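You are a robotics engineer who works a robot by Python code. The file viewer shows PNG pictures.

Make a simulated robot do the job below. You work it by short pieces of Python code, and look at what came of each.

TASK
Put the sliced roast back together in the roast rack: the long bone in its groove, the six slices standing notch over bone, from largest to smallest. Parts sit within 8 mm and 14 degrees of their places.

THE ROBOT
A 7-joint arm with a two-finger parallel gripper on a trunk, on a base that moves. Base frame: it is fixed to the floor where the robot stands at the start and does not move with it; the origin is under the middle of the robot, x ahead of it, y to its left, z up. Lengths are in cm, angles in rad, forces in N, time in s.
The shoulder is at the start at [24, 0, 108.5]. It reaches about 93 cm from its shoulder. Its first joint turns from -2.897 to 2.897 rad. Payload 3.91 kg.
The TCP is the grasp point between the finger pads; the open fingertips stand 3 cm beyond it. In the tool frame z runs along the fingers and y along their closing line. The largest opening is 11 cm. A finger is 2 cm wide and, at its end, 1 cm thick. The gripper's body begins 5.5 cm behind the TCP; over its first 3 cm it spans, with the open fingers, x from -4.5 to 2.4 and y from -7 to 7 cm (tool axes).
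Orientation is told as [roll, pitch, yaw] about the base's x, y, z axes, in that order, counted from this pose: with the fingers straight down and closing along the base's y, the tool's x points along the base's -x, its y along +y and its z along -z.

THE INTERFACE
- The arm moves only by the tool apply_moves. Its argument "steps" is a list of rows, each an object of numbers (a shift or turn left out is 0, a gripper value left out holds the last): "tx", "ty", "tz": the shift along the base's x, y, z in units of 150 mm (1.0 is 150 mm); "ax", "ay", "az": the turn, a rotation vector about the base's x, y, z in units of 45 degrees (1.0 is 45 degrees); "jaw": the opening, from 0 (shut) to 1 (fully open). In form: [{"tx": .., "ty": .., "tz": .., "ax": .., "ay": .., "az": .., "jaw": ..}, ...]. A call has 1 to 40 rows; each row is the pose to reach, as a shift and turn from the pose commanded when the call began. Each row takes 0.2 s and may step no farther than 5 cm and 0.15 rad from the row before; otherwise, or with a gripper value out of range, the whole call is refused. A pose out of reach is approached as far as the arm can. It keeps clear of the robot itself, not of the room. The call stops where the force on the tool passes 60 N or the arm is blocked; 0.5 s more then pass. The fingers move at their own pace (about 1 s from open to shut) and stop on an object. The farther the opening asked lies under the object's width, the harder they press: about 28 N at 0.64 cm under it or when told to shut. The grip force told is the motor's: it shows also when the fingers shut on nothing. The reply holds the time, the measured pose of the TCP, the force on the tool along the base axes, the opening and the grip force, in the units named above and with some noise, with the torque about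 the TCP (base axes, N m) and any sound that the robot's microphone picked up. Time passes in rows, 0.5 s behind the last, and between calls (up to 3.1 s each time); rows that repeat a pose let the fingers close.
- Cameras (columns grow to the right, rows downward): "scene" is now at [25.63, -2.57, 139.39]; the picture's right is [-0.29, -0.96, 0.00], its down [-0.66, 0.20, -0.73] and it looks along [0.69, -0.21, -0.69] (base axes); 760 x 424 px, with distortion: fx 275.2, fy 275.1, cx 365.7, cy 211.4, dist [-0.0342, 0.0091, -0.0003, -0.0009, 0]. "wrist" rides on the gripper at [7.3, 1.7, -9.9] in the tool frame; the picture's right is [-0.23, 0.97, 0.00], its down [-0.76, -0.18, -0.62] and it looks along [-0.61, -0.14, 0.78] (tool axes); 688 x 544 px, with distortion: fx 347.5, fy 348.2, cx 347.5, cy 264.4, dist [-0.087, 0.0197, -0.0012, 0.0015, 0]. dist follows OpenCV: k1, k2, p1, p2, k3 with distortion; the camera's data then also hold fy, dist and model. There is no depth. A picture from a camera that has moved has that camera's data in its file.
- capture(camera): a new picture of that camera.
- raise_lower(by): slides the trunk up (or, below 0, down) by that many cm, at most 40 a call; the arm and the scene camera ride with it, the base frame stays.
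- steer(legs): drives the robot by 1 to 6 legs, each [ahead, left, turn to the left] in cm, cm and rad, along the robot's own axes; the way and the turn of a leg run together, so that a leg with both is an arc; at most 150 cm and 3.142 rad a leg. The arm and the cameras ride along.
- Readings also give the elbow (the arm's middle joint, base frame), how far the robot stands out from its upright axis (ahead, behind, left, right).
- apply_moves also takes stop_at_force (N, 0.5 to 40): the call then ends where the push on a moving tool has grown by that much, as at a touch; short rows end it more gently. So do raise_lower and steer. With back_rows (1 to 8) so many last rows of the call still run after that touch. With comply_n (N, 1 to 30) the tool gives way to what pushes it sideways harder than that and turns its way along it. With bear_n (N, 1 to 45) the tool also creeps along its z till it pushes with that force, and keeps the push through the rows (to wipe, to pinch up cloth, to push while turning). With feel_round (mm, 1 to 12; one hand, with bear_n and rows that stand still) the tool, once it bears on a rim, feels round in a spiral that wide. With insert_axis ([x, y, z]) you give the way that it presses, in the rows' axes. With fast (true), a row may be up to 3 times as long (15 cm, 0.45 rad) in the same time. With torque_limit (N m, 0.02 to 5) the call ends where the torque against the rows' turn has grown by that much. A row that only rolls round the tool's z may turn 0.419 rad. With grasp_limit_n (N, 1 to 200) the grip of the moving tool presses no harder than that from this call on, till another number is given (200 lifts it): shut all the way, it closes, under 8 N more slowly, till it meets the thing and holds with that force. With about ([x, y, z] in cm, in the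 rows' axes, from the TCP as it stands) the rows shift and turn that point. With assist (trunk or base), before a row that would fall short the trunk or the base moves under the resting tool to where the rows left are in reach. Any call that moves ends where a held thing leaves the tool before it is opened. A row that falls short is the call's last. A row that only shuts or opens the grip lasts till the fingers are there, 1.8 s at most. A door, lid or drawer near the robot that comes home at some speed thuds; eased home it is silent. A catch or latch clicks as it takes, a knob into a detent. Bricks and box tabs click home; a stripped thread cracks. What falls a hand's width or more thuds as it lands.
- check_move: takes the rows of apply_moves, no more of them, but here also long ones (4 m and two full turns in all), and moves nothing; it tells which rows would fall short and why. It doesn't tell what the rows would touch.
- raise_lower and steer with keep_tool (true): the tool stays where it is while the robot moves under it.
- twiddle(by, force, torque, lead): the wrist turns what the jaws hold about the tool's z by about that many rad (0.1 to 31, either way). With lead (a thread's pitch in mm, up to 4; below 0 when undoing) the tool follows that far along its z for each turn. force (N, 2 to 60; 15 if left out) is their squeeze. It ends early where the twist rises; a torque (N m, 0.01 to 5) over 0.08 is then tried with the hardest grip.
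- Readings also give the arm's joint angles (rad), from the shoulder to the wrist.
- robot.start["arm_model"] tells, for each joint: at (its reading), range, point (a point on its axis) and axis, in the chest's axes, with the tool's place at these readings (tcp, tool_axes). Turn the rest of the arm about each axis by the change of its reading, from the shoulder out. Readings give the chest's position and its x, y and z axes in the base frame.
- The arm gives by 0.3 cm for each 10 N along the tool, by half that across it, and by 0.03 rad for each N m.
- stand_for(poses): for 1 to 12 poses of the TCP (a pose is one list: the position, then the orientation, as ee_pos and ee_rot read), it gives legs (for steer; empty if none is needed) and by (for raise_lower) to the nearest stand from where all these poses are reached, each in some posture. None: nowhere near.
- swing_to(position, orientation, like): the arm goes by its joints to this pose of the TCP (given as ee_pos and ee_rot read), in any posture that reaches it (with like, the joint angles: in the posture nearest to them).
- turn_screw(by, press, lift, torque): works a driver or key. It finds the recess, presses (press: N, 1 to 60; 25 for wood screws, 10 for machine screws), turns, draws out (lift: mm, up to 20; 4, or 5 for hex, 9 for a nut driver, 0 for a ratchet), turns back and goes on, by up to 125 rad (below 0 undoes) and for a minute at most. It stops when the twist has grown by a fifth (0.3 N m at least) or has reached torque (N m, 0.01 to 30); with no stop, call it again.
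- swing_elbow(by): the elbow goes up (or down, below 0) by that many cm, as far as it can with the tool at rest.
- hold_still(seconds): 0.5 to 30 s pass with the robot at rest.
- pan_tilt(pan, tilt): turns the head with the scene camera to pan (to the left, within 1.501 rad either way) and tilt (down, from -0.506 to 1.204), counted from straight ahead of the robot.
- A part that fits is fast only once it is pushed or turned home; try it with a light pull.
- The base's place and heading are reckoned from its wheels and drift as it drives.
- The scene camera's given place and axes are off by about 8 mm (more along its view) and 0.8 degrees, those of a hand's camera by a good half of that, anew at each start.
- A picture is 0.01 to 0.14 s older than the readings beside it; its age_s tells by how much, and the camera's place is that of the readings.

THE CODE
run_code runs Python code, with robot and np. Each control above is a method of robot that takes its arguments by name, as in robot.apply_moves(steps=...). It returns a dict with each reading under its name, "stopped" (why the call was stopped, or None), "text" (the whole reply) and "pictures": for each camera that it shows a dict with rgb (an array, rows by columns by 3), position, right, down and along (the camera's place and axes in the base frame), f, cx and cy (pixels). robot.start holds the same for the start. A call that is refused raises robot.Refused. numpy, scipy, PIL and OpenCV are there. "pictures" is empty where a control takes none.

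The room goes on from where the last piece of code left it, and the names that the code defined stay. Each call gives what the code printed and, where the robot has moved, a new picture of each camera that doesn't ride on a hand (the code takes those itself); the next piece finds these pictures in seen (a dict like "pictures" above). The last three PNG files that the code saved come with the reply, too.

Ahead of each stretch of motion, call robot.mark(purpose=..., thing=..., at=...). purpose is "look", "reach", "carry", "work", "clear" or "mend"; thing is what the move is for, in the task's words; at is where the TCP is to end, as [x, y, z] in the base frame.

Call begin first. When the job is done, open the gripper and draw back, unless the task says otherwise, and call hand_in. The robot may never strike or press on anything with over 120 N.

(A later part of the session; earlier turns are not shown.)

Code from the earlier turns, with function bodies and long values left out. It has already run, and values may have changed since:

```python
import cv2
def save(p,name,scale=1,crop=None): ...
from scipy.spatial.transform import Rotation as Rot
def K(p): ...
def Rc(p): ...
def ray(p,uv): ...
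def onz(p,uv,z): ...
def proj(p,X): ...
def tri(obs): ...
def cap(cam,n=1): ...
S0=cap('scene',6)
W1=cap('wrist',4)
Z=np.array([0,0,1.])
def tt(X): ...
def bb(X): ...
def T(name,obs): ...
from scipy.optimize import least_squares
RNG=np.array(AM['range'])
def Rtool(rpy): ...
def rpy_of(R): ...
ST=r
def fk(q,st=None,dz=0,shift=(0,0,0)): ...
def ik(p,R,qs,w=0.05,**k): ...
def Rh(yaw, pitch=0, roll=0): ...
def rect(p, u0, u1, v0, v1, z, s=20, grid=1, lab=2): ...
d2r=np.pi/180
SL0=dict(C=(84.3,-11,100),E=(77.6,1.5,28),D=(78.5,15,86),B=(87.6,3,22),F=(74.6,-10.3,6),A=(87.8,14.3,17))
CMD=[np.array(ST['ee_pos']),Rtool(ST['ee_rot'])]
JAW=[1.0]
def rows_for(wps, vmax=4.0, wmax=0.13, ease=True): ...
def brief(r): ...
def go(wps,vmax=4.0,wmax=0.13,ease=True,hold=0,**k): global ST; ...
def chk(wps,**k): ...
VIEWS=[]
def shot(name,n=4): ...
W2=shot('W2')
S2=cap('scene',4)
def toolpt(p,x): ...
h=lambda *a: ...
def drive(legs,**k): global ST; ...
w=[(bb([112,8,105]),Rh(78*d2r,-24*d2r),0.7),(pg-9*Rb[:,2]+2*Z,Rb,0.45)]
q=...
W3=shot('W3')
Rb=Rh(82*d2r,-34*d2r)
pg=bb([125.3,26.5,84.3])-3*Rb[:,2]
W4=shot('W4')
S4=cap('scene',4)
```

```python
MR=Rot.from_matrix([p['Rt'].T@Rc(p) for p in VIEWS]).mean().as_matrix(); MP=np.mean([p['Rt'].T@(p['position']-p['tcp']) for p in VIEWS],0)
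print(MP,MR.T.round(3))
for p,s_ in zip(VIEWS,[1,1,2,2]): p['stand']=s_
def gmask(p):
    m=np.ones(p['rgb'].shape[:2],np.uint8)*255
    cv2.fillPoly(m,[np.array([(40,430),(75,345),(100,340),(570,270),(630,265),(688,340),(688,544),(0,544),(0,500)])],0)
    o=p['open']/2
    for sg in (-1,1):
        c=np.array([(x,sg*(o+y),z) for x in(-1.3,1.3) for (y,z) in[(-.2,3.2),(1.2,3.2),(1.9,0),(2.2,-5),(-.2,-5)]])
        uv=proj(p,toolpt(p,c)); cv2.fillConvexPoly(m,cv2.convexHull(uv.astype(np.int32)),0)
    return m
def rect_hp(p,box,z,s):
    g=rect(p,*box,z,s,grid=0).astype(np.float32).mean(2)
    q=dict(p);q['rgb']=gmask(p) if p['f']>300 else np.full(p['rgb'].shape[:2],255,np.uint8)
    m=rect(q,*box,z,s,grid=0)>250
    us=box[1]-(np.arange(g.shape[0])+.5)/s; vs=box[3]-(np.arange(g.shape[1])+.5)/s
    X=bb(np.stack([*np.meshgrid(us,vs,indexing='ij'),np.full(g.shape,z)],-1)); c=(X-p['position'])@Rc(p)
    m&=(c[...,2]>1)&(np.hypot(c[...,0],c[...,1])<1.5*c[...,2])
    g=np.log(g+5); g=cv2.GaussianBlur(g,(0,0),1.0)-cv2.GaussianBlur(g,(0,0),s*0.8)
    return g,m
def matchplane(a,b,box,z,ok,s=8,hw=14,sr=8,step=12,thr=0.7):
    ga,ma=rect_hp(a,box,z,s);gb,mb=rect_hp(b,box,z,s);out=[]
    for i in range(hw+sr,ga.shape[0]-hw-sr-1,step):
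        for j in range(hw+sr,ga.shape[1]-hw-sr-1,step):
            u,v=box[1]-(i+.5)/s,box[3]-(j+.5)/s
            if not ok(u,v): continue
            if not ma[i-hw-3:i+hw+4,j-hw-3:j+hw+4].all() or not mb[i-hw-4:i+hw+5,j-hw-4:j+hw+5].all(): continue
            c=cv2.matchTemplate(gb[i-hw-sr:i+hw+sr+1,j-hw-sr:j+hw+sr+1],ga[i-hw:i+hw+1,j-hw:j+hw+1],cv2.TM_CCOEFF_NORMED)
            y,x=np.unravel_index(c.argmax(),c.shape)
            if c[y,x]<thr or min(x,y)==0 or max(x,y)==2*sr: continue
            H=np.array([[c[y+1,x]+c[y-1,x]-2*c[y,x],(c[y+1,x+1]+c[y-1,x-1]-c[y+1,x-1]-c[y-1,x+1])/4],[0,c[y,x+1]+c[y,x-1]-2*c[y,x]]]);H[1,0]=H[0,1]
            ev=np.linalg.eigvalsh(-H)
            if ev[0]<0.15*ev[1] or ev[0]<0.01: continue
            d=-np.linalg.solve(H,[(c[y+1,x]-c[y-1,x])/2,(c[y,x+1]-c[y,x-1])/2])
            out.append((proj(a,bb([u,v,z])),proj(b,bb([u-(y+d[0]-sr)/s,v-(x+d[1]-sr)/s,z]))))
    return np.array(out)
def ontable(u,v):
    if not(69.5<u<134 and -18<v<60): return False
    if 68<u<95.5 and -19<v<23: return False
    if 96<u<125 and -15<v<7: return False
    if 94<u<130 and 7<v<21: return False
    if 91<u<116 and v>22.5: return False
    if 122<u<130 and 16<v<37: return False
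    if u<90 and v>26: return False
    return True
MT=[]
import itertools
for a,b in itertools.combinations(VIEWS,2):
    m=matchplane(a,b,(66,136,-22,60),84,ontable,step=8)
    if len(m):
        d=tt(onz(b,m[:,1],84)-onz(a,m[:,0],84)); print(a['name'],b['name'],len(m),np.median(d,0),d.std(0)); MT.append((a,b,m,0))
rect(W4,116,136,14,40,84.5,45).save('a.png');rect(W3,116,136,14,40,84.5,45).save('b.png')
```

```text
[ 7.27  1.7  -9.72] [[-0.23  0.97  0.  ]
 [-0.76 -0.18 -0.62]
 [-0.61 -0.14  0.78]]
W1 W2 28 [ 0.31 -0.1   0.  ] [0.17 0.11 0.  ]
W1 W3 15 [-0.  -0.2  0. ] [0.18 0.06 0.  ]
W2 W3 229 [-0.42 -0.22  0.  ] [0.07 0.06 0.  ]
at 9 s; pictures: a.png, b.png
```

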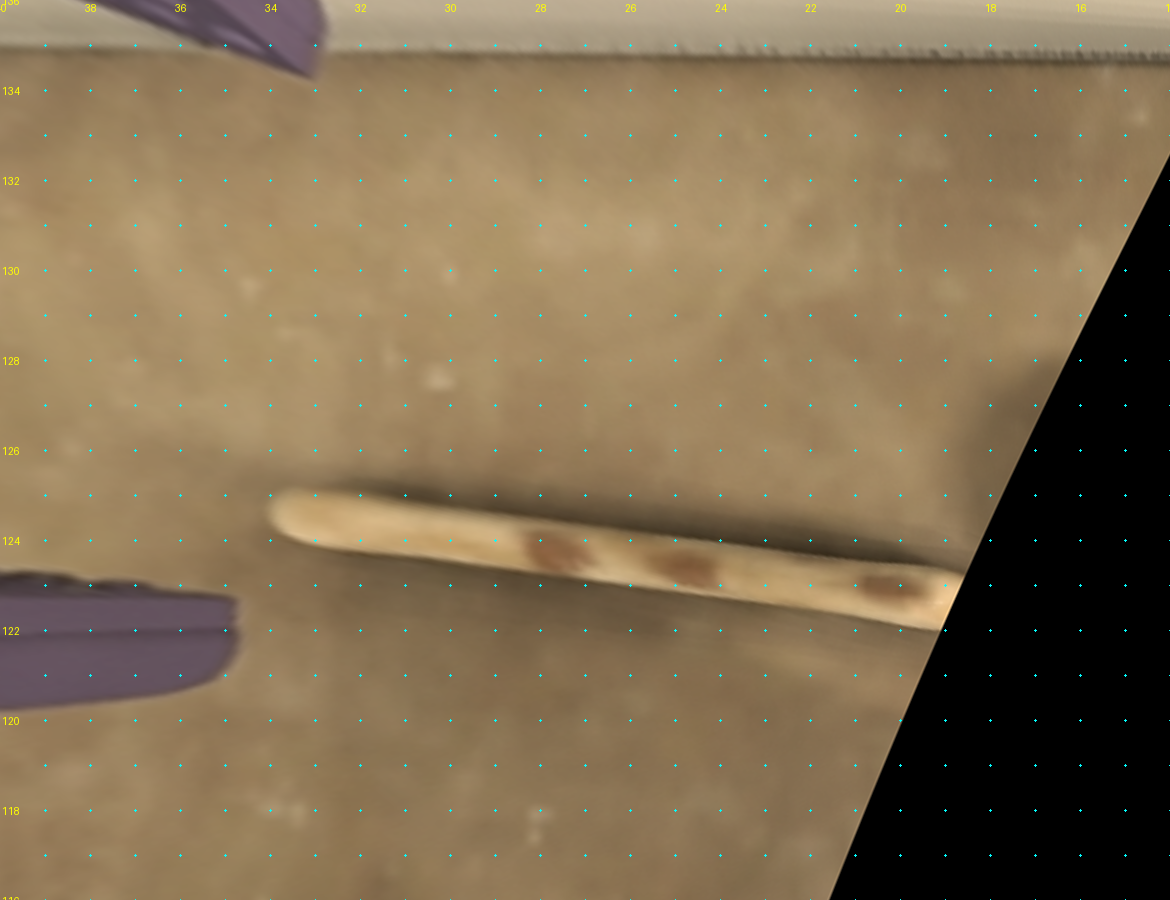

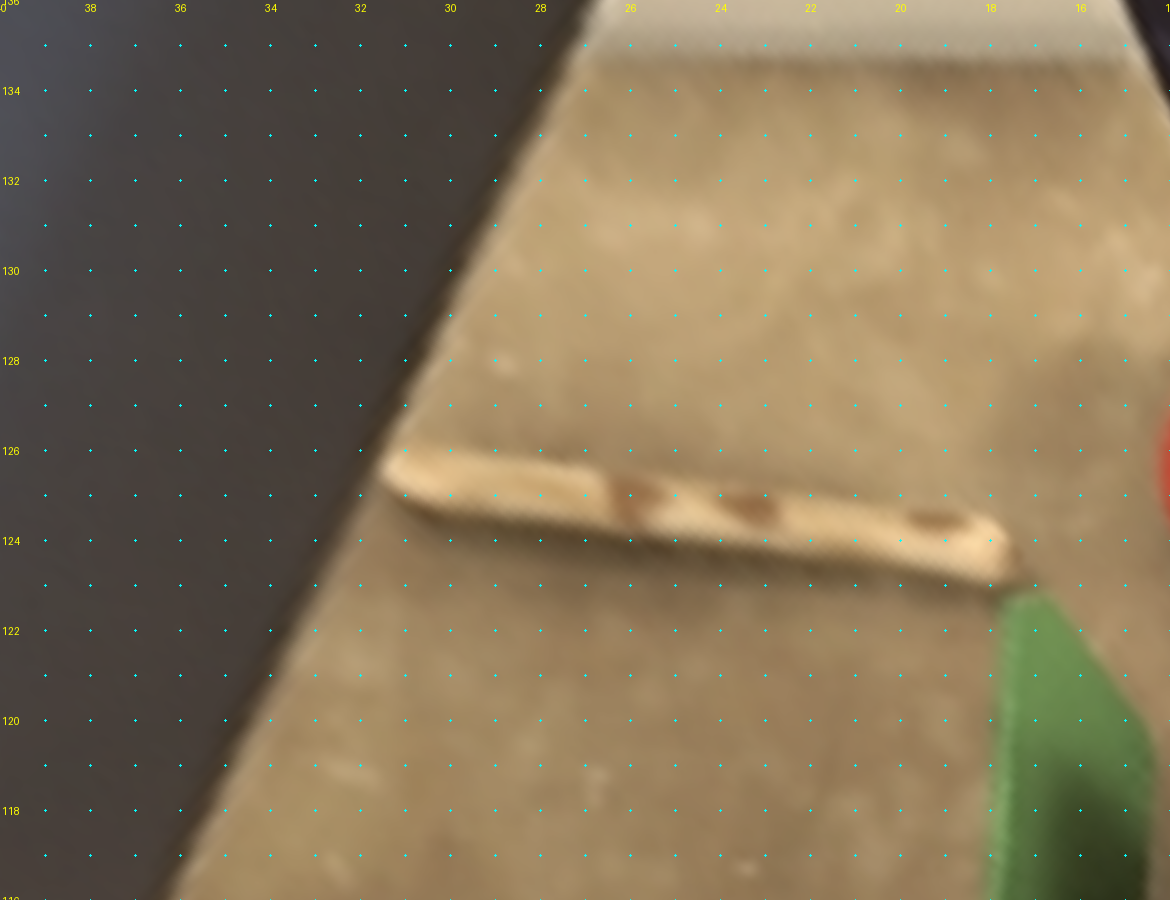

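```python
for a in VIEWS[1:3]:
    m=matchplane(a,W4,(104,138,10,44),85,lambda u,v: ontable(u,v) ,step=6,sr=14,hw=12,thr=.6)
    d=tt(onz(W4,m[:,1],85)-onz(a,m[:,0],85)); print(a['name'],len(m),np.median(d,0),d.std(0))
    k=np.linalg.norm(d-np.median(d,0),axis=1)<.6; MT.append((a,W4,m[k],0))
FING=[(11.01,1,-1,(217.6,218.4)),(11.01,-1,-1,(234.6,251.2)),(11.01,1,1,(474.9,163.3)),(11.01,-1,1,(474.9,205.3)),
      (5.5,1,-1,h(551,410)),(5.5,-1,-1,h(579,483)),(5.5,1,1,h(815,355))]
PAIRS=[] # free points: list of [(view,uv),...]
PAIRS+= [[(W1,h(1164,255)),(W2,h(853,414))],[(W1,h(1228,244)),(W2,h(875,457))],[(W1,h(917,376)),(W2,h(622,279))]]
def corr(p,x,dv=None):
    # corrected camera from mount error x[:6], stand drift, per-view noise
    q={k:v for k,v in p.items()}
    R0=Rc(p); Rt=R0@MR.T; pos=p['position']+Rt@x[:3]; R=Rt@Rot.from_rotvec(x[3:6]).as_matrix()@MR
    if dv is not None:
        Rd=Rot.from_rotvec(dv[3:6]).as_matrix(); c=p['position']
        pos=c+Rd@(pos-c)+dv[:3]; R=Rd@R
    q['position']=pos;q['right'],q['down'],q['along']=R.T
    return q
def BA(ref,planes0,verbose=True,sv=(0.04,0.0012)):
    stands=sorted(set(p['stand'] for p in VIEWS)-{ref}); nV=len(VIEWS); npl=len(planes0)
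    def unpack(x):
        pl=x[6:6+npl]; fg=x[6+npl:9+npl]; sd=x[9+npl:9+npl+3*len(stands)].reshape(-1,3); dv=x[9+npl+3*len(stands):].reshape(nV,6)
        C={}
        for i,p in enumerate(VIEWS):
            d=dv[i].copy()
            if p['stand']!=ref:
                s_=sd[stands.index(p['stand'])]; d[5]+=s_[2]; d[:2]+=s_[:2]+s_[2]*np.array([-(p['position'][1]+5),p['position'][0]-30])
            C[p['name']]=corr(p,x,d)
        return pl,fg,sd,dv,C
    def f(x,parts=False):
        pl,fg,sd,dv,C=unpack(x); res=[]
        for a,b,m,k in MT:
            A,B=C[a['name']],C[b['name']]; Xa=onz(A,m[:,0],pl[k]);Xb=onz(B,m[:,1],pl[k]);X=(Xa+Xb)/2
            w=min(1,np.sqrt(25/len(m)))/0.5
            res.append(w*np.r_[(proj(A,X)-m[:,0]).ravel(),(proj(B,X)-m[:,1]).ravel()])
        for o in PAIRS: res.append(np.ravel(tri2([(C[p['name']],uv) for p,uv in o]))/0.6)
        cam=dict(W1);cam['position']=MP+x[:3];cam['right'],cam['down'],cam['along']=(Rot.from_rotvec(x[3:6]).as_matrix()@MR).T
        res.append(np.ravel([proj(cam,[sx*(1+fg[0]),sy*(o/2+fg[1]),3+fg[2]])-uv for o,sx,sy,uv in FING])/0.7)
        res.append(np.r_[x[:3]/0.4,x[3:6]/0.008,fg/[.1,.05,.08],(sd/[.5,.5,.01]).ravel(),(dv/np.repeat(sv,3)).ravel()])
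        return res if parts else np.concatenate(res)
    x0=np.r_[np.zeros(6),planes0,np.zeros(3+3*len(stands)+6*nV)]
    sc=np.r_[[.1]*3,[.003]*3,[.1]*(npl+3),[.1,.1,.003]*len(stands),([.05]*3+[.001]*3)*nV]
    s=least_squares(f,x0,loss='soft_l1',f_scale=1.5,x_scale=sc,max_nfev=25)
    pl,fg,sd,dv,C=unpack(s.x); sig=np.sqrt(np.diag(np.linalg.inv(s.jac.T@s.jac)))
    if verbose:
        print('mount',s.x[:3],s.x[3:6]/d2r,'+-',sig[:3],sig[3:6]/d2r,'planes',pl,sig[6:6+npl],'fing',fg,'stands',sd*[1,1,1/d2r])
        print([round(float(np.sqrt(np.mean(r_**2))),2) for r_ in f(s.x,True)])
    return s.x[:6],pl,C
def tri2(obs):
    A=np.zeros((3,3));b=np.zeros(3)
    for p,uv in obs:
        d=ray(p,uv);M=np.eye(3)-np.outer(d,d);A+=M;b+=M@p['position']
    X=np.linalg.solve(A,b); return [proj(p,X)-uv for p,uv in obs]
XM,PL,CV=BA(2,[84.5])
rect(CV['W4'],116,136,14,40,PL[0]+.6,45).save('a.png');rect(CV['W3'],116,136,14,40,PL[0]+.6,45).save('b.png')
```

```text
W2 2 [-0.69  0.77  0.  ] [0.01 0.03 0.  ]
W3 16 [-0.37  1.06  0.  ] [0.12 0.07 0.  ]
mount [ 0.11  0.07 -0.35] [-0.14 -0.4  -0.4 ] +- [0.05 0.04 0.11] [0.11 0.1  0.12] planes [85.84] [0.11] fing [-0.04  0.05  0.01] stands [[-0.23 -0.27  0.11]]
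[0.17, 0.34, 0.07, 0.35, 0.4, 0.74, 0.13, 0.08, 0.65, 0.59]
at 9 s; pictures: a.png, b.png
```

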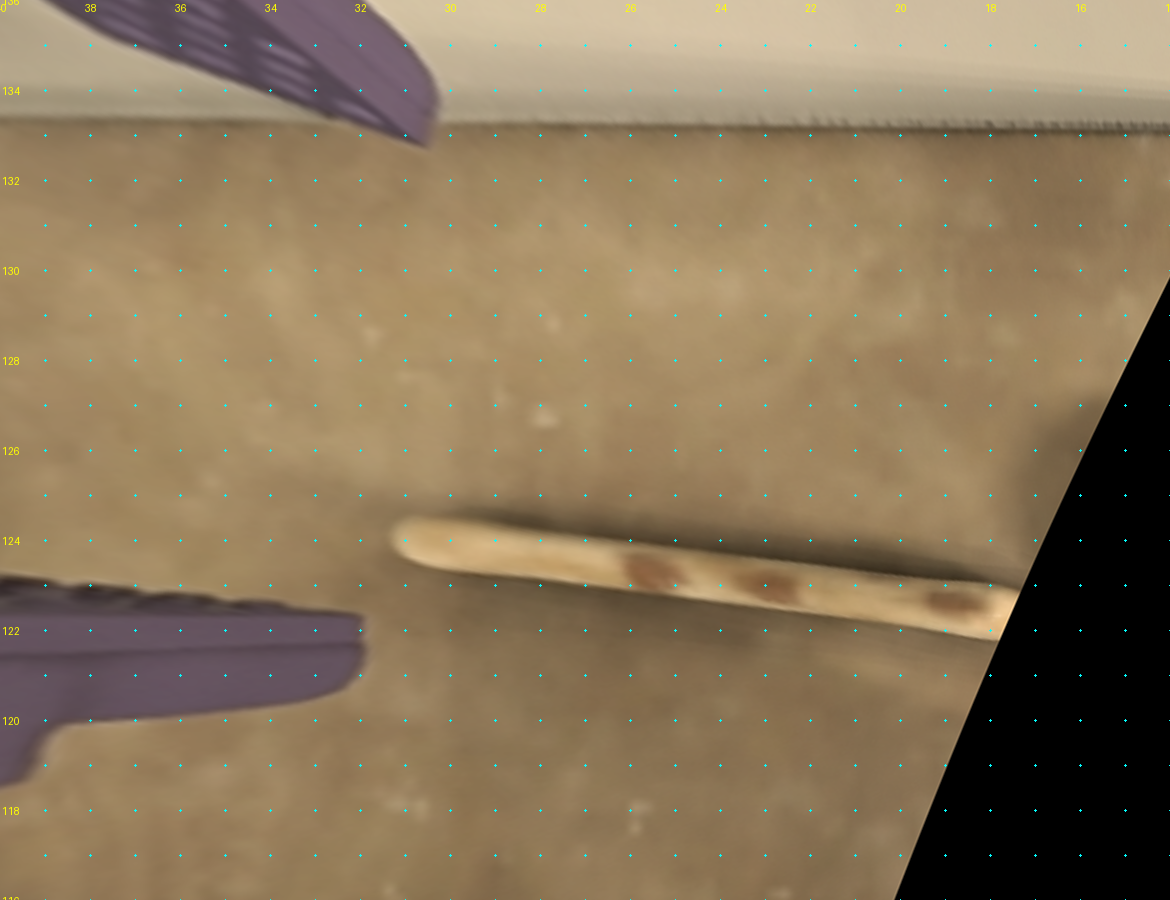

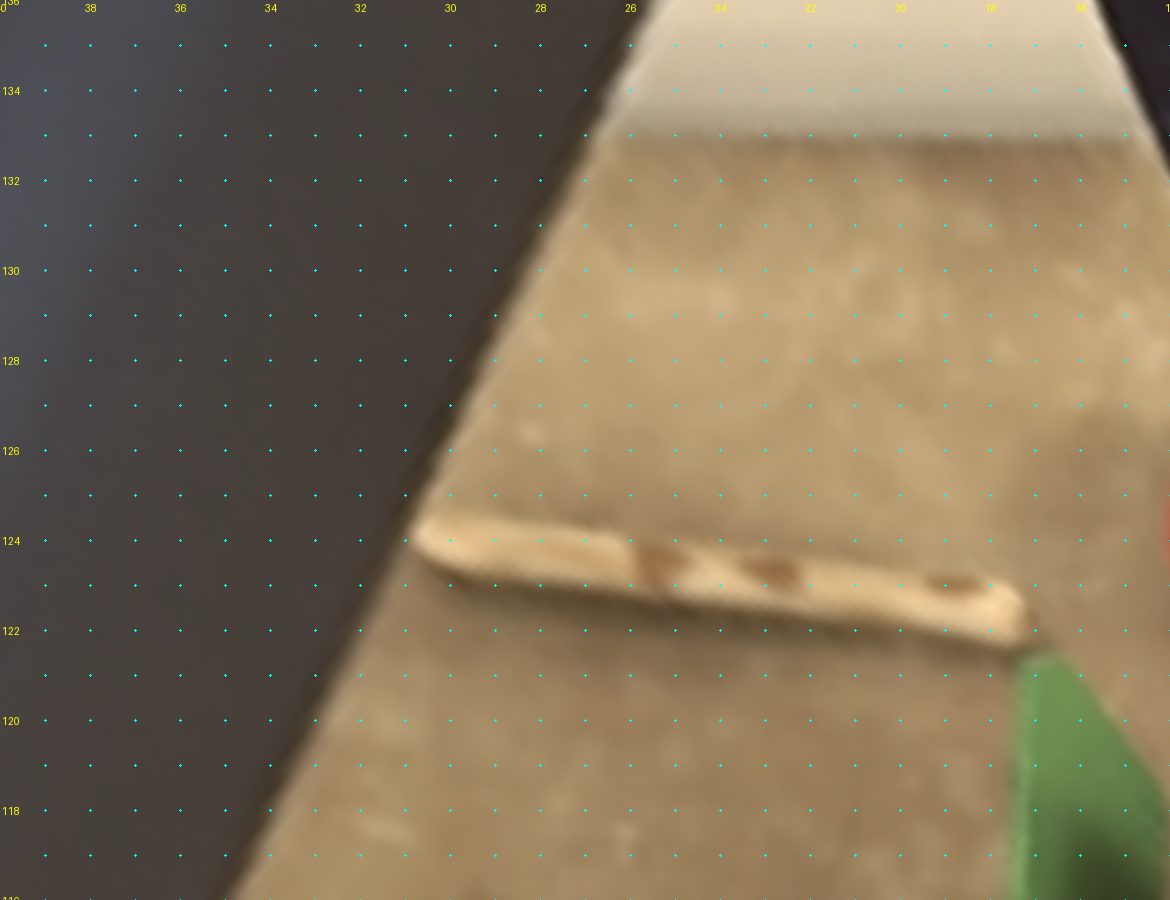

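```python
ZT=PL[0]
print(tt(tri([(CV['W2'],h(506,584)),(CV['W3'],proj(CV['W3'],bb([121.4,17.0,ZT+.6])))])[0]))
Rb=Rh(83*d2r,-28*d2r)
corner=bb([123.17,23.9,ZT+0.15])
pg=corner-Rb@[1,0,3]
print(tt(pg))
robot.mark(purpose='reach',thing='long bone',at=pg.tolist())
go([(pg+1.6*Z,Rb,0.3)],vmax=3)
W5=shot('W5');W5['stand']=2; save(W5,'w.png',2)
c5=corr(W5,XM)
rect(c5,116,136,14,40,ZT+.55,45).save('a.png')
```

```text
[117.19  13.74  91.42]
[123.11  23.38  89.11]
t 10.7 stop None tcp [123.    23.42  90.62] err [-0.1   0.04 -0.09] [-0.13  0.17 -0.47] F [ 0.13 -0.05 -0.5 ] open 3.26 0.1 
  q [-0.58  1.75  1.89  1.04  1.72  1.55  1.25] elbow [ 88.06  25.06 114.05] chest z 108.44
  > joints allow a turn about the tool's z of: [1.745, -4.363]
at 11 s; pictures: scene, w.png, a.png
```

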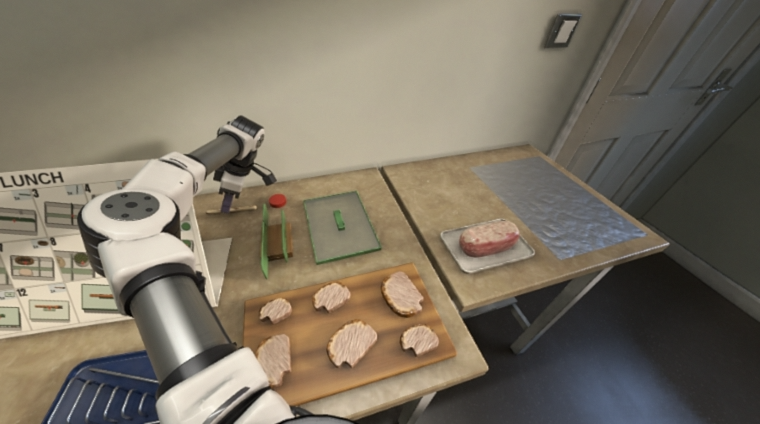

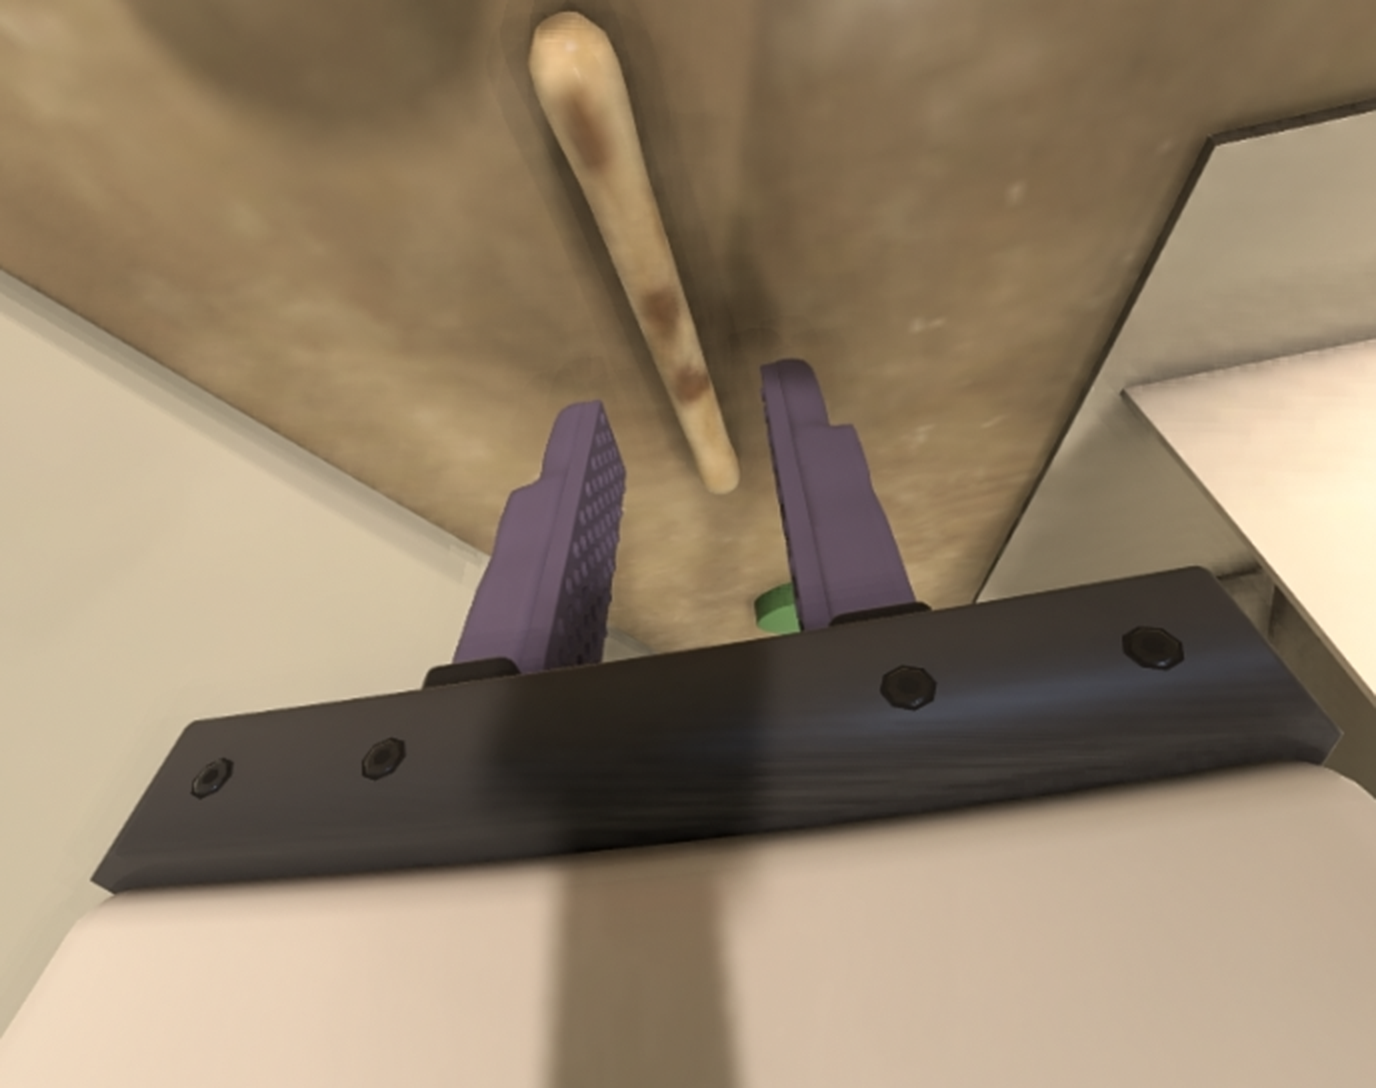

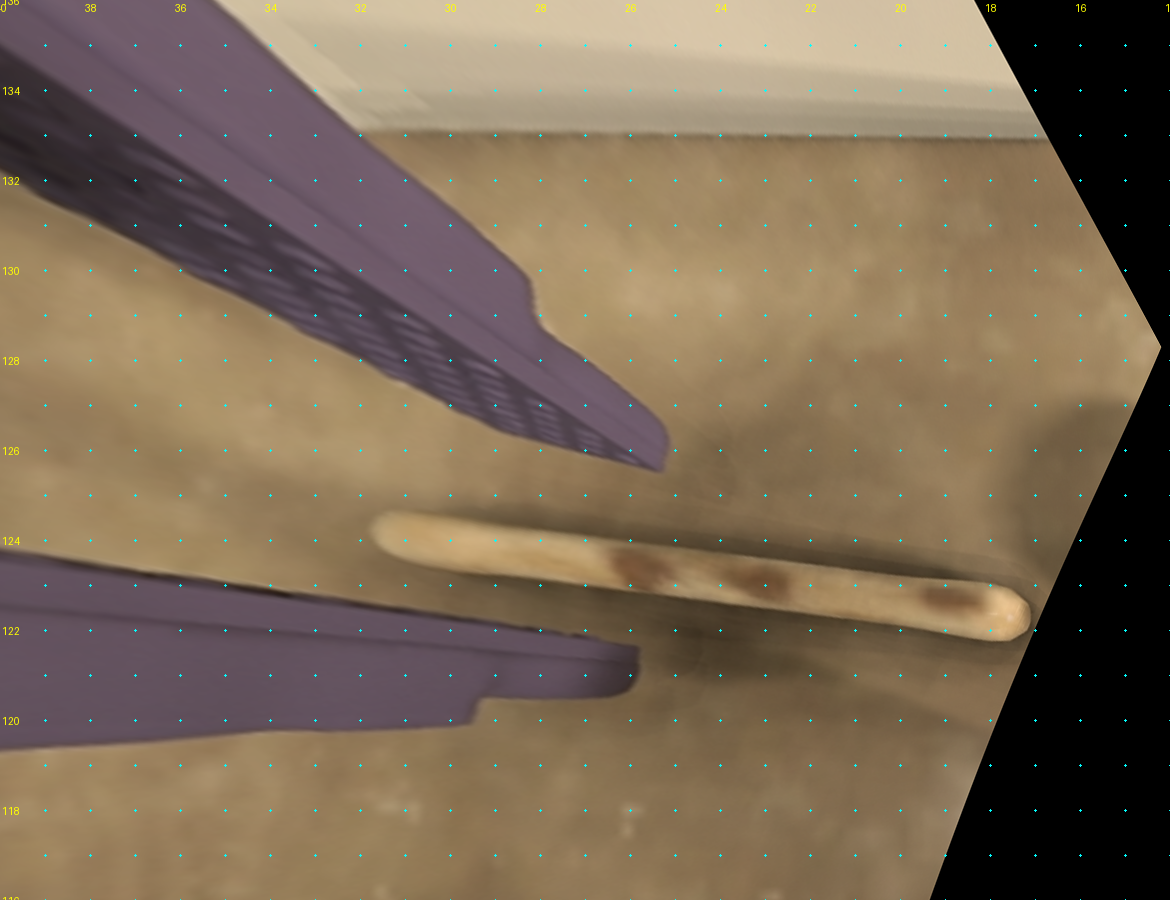

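```python
def addmatches(new,box,z,ok,k=0,others=None,**kw):
    cn=corr(new,XM)
    for a in (others or VIEWS):
        if a is new: continue
        ca=CV.get(a['name']) or corr(a,XM)
        m=matchplane(ca,cn,box,z,ok,**kw)
        if len(m)>=4:
            d=tt(onz(cn,m[:,1],z)-onz(ca,m[:,0],z)); kk=np.linalg.norm(d-np.median(d,0),axis=1)<.4
            print(a['name'],new['name'],kk.sum(),np.median(d,0)[:2],d[kk].std(0)[:2])
            if kk.sum()>=4: MT.append((a,new,m[kk][::max(1,kk.sum()//60)],k))
addmatches(W5,(104,138,10,44),ZT,ontable,s=12,hw=16,sr=8,step=8,thr=.65,others=[W3,W4])
FING+=[(3.28,1,-1,h(600,400)),(3.28,1,1,h(762,366))]
XM,PL,CV=BA(2,PL); ZT=PL[0]
```

```text
W3 W5 28 [-0.05  0.12] [0.04 0.04]
W4 W5 74 [0.01 0.13] [0.06 0.08]
mount [ 0.15  0.08 -0.39] [-0.16 -0.46 -0.36] +- [0.04 0.03 0.1 ] [0.1  0.08 0.11] planes [85.97] [0.1] fing [-0.04  0.08  0.02] stands [[-0.2  -0.26  0.08]]
[0.17, 0.35, 0.07, 0.33, 0.45, 0.53, 0.39, 0.74, 0.12, 0.04, 0.55, 0.63]
at 11 s; pictures: none, as the robot has not moved
```

```python
corner=bb([123.22,23.95,ZT+0.2]); pg=corner-Rb@[1,0,3]
go([(pg,Rb,0.3)],vmax=0.6,stop_at_force=4)
def grip(j,**k):
    global ST
    ST=robot.apply_moves(steps=[dict(jaw=float(j))],**k); JAW[0]=j; brief(ST)
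if not ST['stopped']:
    grip(0.0)
    W6=shot('W6');W6['stand']=2; save(W6,'w.png',1.5)
```

```text
t 11.8 stop None tcp [123.19  23.47  89.27] err [ 0.03  0.04 -0.02] [-0.12  0.27 -0.42] F [-0.09 -0.04 -0.5 ] open 3.26 0.1 
  q [-0.58  1.74  1.9   1.04  1.73  1.53  1.24] elbow [ 87.8   24.65 113.49] chest z 108.44
  > joints allow a turn about the tool's z of: [1.745, -4.363]
t 12.6 stop None tcp [123.17  23.47  89.27] err [ 0.01  0.04 -0.02] [-0.07 -0.25 -0.34] F [-0.27  1.31  0.9 ] open 1.03 28.3 
  q [-0.58  1.74  1.9   1.05  1.73  1.52  1.23] elbow [ 88.09  25.06 113.08] chest z 108.44
  > mean force: [-0.15, -0.29, -0.22]
  > joints allow a turn about the tool's z of: [1.745, -4.363]
at 13 s; pictures: scene, w.png
```

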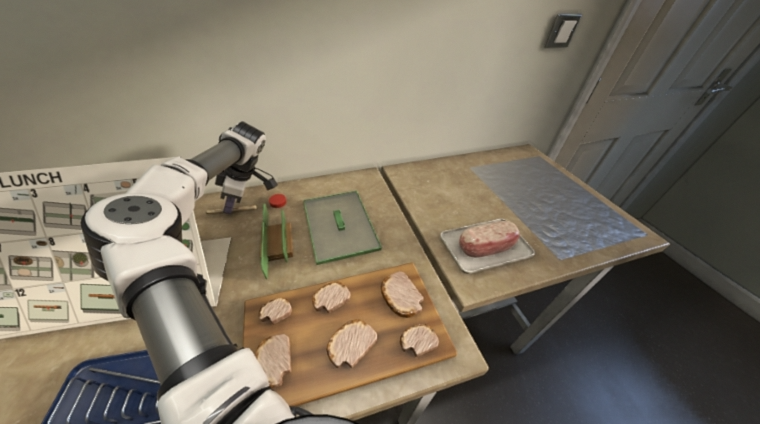

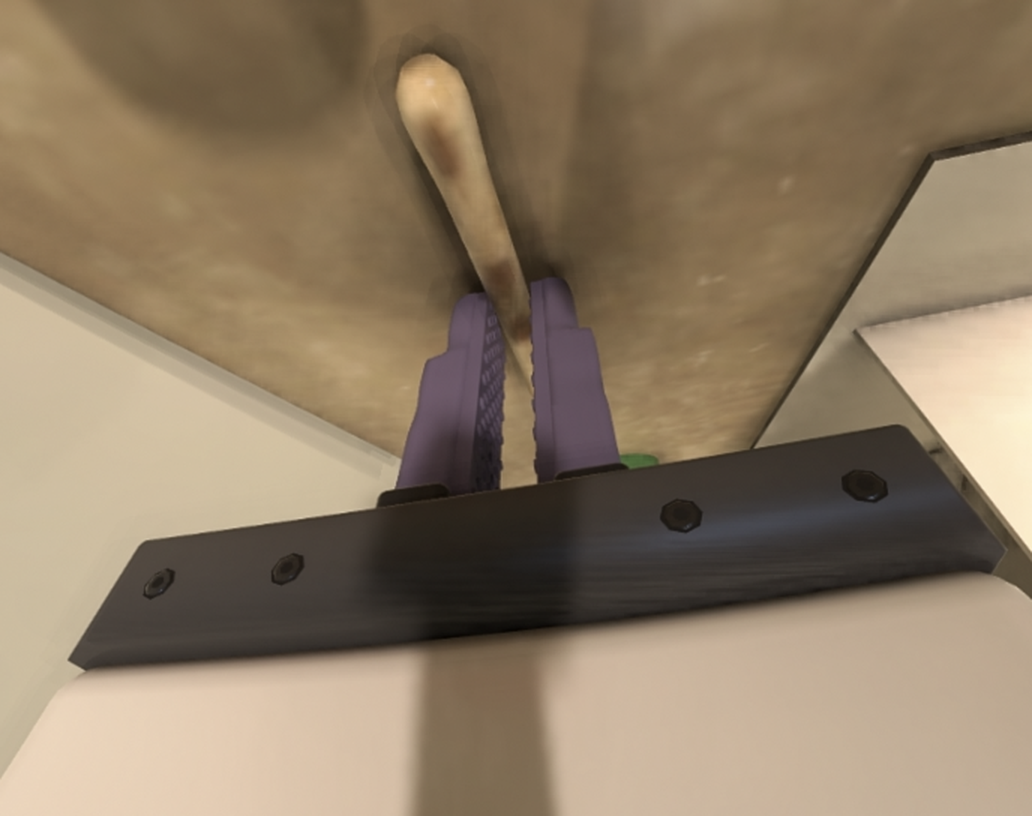

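```python
BONE_T=dict(c=Rb.T@(bb([123.19,24.1,ZT+.55])-np.array(ST['ee_pos'])))
print(BONE_T)
def bestik(p,R,**k):
    mid=RNG.mean(1);hw=(RNG[:,1]-RNG[:,0])/2
    def f(q):
        pp,RR,_=fk(q,**k); mg=hw-np.abs(q-mid)
        return np.r_[pp-p,20*Rot.from_matrix(RR@R.T).as_rotvec(),0.5*np.exp(-mg/.2)]
    s=least_squares(f,np.array([-1.1,1.7,1.9,2,1.3,1.3,1.2]),max_nfev=40)
    return s.x,(hw-np.abs(s.x-mid)).min(),np.linalg.norm(s.fun[:6])
poses={}
Rb2=Rh(85*d2r,-28*d2r); poses['bone']=(bb([75,40,87])-3*Rb2[:,2],Rb2)
for k,(u,v,a) in SL0.items():
    R=Rh(a*d2r,45*d2r); poses[k]=(bb([u,v,88.3])-2*R[:,2],R)
    if k in 'AC': poses[k+'up']=(poses[k][0]+8*Z,R)
for v,z in ((47,90),(35,89),(35,97)):
    R=Rh(85*d2r,-45*d2r); poses['pl%d_%d'%(v,z)]=(bb([78,v,z])-2*R[:,2],R)
print(list(poses))
for du,dv,dz in [(-4.5,0,7),(-9,0,7),(-12,0,7),(-9,0,0),(-9,-5,7),(-9,5,7),(-12,5,7),(-15,5,7)]:
    o=[bestik(p,R,dz=dz,shift=bb([du,dv,0])) for p,R in poses.values()]
    print(du,dv,dz,np.array([x[1] for x in o]),round(max(x[2] for x in o),2))
```

```text
{'c': array([0.74, 0.05, 2.72])}
['bone', 'C', 'Cup', 'E', 'D', 'B', 'F', 'A', 'Aup', 'pl47_90', 'pl35_89', 'pl35_97']
-4.5 0 7 [0.14 0.15 0.09 0.45 0.33 0.48 0.52 0.37 0.28 0.25 0.06 0.01] 0.05
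-9 0 7 [0.24 0.28 0.23 0.56 0.44 0.44 0.55 0.34 0.25 0.36 0.18 0.13] 0.01
-12 0 7 [0.32 0.37 0.32 0.54 0.53 0.4  0.52 0.3  0.22 0.44 0.27 0.22] 0.01
-9 0 0 [0.21 0.23 0.23 0.49 0.4  0.36 0.48 0.26 0.15 0.32 0.14 0.14] 0.01
-9 -5 7 [0.34 0.28 0.23 0.52 0.55 0.4  0.52 0.3  0.22 0.46 0.25 0.2 ] 0.01
-9 5 7 [0.15 0.3  0.25 0.6  0.36 0.47 0.57 0.37 0.28 0.27 0.14 0.09] 0.02
-12 5 7 [0.23 0.4  0.35 0.58 0.44 0.43 0.54 0.34 0.25 0.35 0.23 0.18] 0.01
-15 5 7 [0.32 0.49 0.44 0.55 0.53 0.39 0.51 0.29 0.22 0.39 0.31 0.23] 0.01
at 13 s; pictures: none, as the robot has not moved
```

```python
robot.mark(purpose='carry',thing='long bone',at=bb([75,39.5,90]).tolist())
ST=robot.raise_lower(by=6.5); CMD[0]=CMD[0]+6.5*Z; brief(ST)
go([(bb([121,15,100]),Rb),(bb([112,12,102]),Rb)])
drive([[-13,0,0]])
W7=shot('W7');W7['stand']=3; save(W7,'w.png',1.5)
w=[(bb([88,13,103]),Rh(85*d2r,-20*d2r)),(bb([78,27,102]),Rh(87*d2r,-15*d2r))]
chk(w)
```

```text
t 14.0 stop None tcp [123.1   23.45  95.59] err [-0.06  0.02 -0.2 ] [-0.07 -0.25 -0.34] F [ 0.56 -0.51 -0.5 ] open 1.03 27.8 
  q [-0.59  1.73  1.89  1.05  1.74  1.53  1.23] elbow [ 87.95  25.14 119.5 ] chest z 114.86
t 15.5 stop None tcp [111.98  12.19 101.78] err [-0.02  0.19 -0.22] [-0.2  -0.38 -0.42] F [ 0.63  0.07 -0.6 ] open 1.03 28.0 
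  q [-0.69  1.9   1.76  1.61  1.6   1.7   0.83] elbow [ 84.82  27.32 126.03] chest z 114.87
  > joints allow a turn about the tool's z of: [2.094, -3.84]
t 17.1 stop None tcp [ 99.04  12.   102.06] err [0. 0. 0.] [0. 0. 0.] F [ 0.13 -0.27 -0.4 ] open 1.03 28.1 
  q [-0.69  1.9   1.77  1.61  1.6   1.7   0.83] elbow [ 71.89  26.88 126.17] chest z 114.74
[20.95, -1.11, -0.428]
9 rows: every row is in reach
at 17 s; pictures: scene, w.png
```

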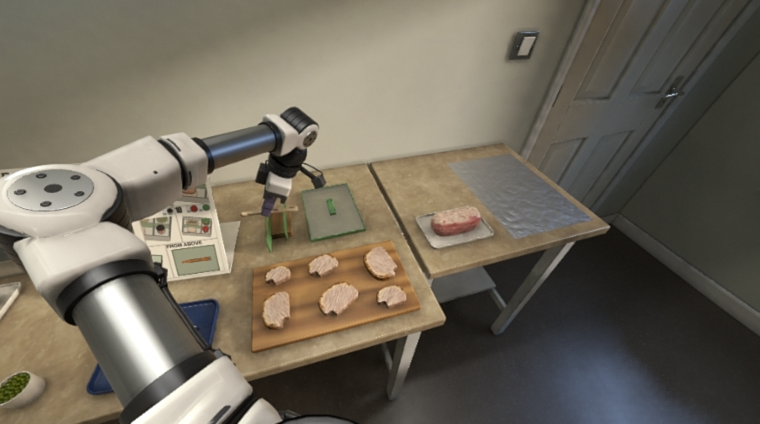

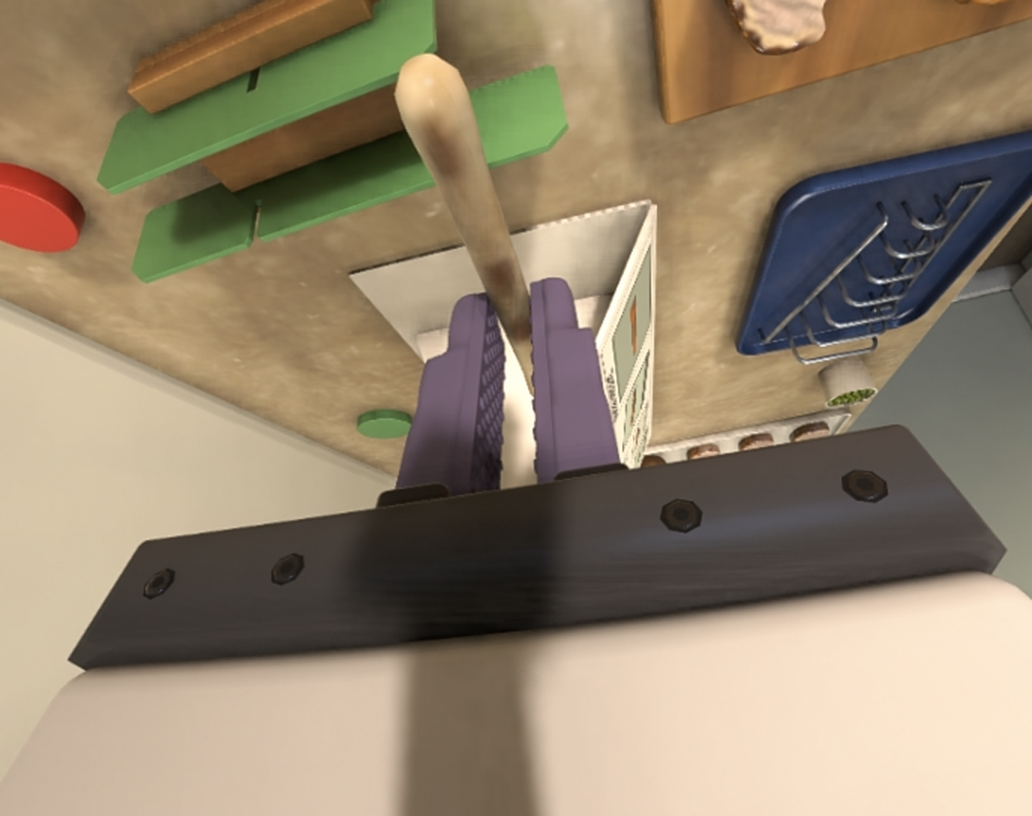

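```python
w=[(bb([89,19,102.5]),Rh(84*d2r,-22*d2r)),(bb([84,33,101]),Rh(86*d2r,-16*d2r))]
go(w)
W8=shot('W8',6);W8['stand']=3; save(W8,'w.png',2)
```

```text
t 19.7 stop None tcp [ 84.06  32.99 100.98] err [ 0.06 -0.01 -0.02] [-0.01  0.06 -0.04] F [0.63 0.07 0.1 ] open 1.03 28.2 
  q [-1.45  1.89  1.62  1.98  1.55  1.52  1.11] elbow [ 50.94  41.34 126.02] chest z 114.73
  > joints allow a turn about the tool's z of: [1.745, -4.014]
at 20 s; pictures: scene, w.png
```

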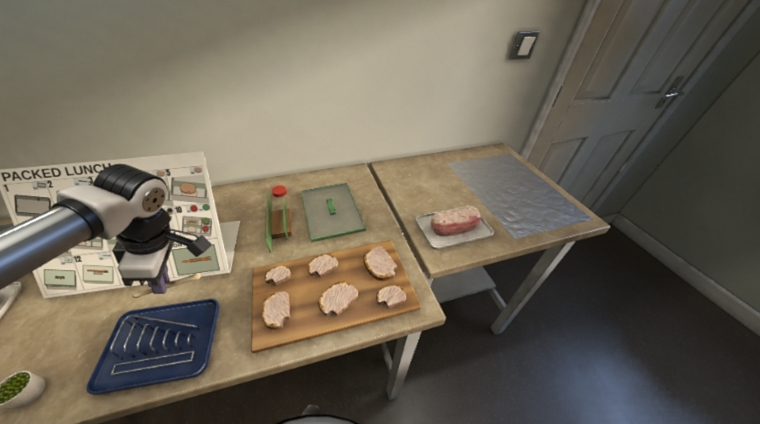

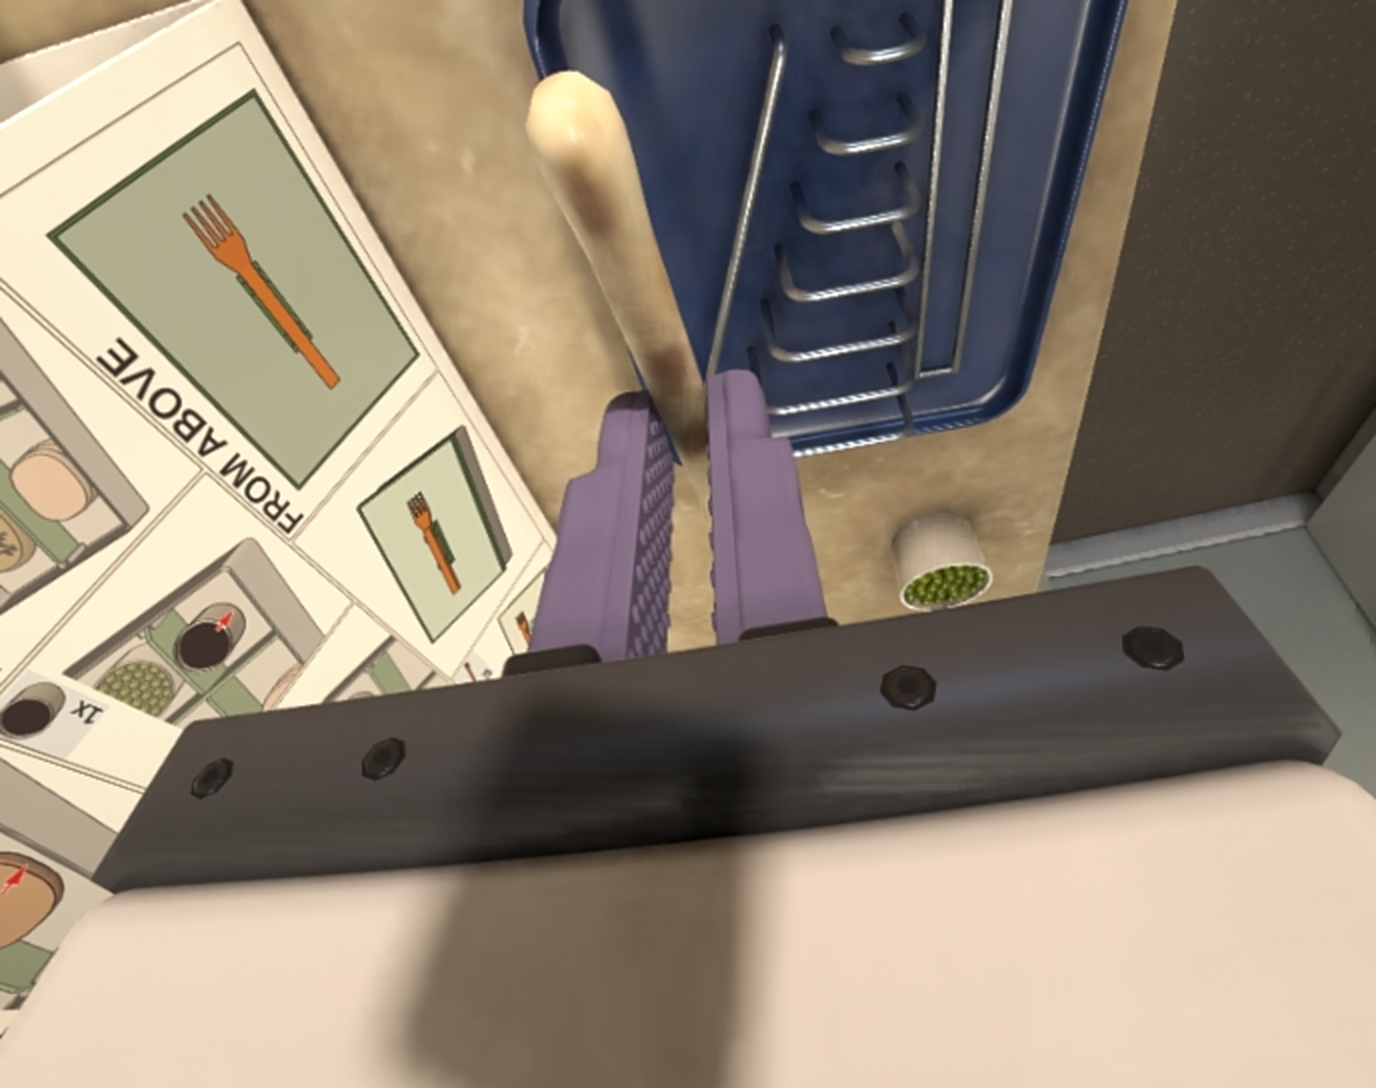

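```python
S8=cap('scene',8)
_gm=gmask
def gmask(p):
    m=_gm(p)
    if 'extra' in p: cv2.fillPoly(m,[np.array(p['extra'],np.int32)],0)
    return m
bonepoly=[(255,25),(310,25),(365,200),(320,215),(255,75)]
for p in (W6,W7,W8): p['extra']=bonepoly
VIEWS[:]=[p for p in VIEWS if p['name']!='W6']
def ontable(u,v):
    if not(68.5<u<132 and -18<v<64): return False
    if 68<u<93.5 and -18<v<22: return False
    if 95<u<123 and -15<v<6.5: return False
    if 93<u<128 and 6.5<v<19: return False
    if 90.5<u<116 and v>22: return False
    if 120<u<127 and 15<v<34: return False
    if u<90 and 26.5<v<55: return False
    return True
for p in (W7,W8): addmatches(p,(66,136,-22,66),ZT,ontable,s=10,hw=12,sr=12,step=7,thr=.7)
XM,PL,CV=BA(3,PL); ZT=PL[0]
rect(CV['W8'],66,92,25,55,ZT+.6,40).save('a.png');rect(CV['W7'],66,92,25,55,ZT+.6,40).save('b.png');rect(S8,66,92,25,55,ZT+.6,40).save('c.png')
```

```text
W1 W7 87 [0.04 0.19] [0.05 0.07]
W2 W7 63 [0.09 0.09] [0.08 0.07]
W3 W7 139 [0.14 0.14] [0.1  0.06]
W4 W7 348 [0.24 0.21] [0.07 0.05]
W5 W7 126 [0.21 0.16] [0.09 0.06]
W8 W7 34 [-0.42  0.47] [0.09 0.08]
W7 W8 30 [ 0.4  -0.46] [0.08 0.07]
mount [ 0.14  0.09 -0.47] [-0.16 -0.36 -0.28] +- [0.04 0.03 0.1 ] [0.08 0.07 0.1 ] planes [86.04] [0.09] fing [-0.04  0.09 -0.01] stands [[-0.05  0.05 -0.17]
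 [ 0.1   0.26 -0.23]]
[0.18, 0.36, 0.07, 0.45, 0.47, 0.53, 0.39, 0.3, 0.32, 0.55, 0.22, 0.55, 0.4, 0.39, 0.79, 0.18, 0.04, 0.49, 0.71]
at 20 s; pictures: a.png, b.png, c.png
```

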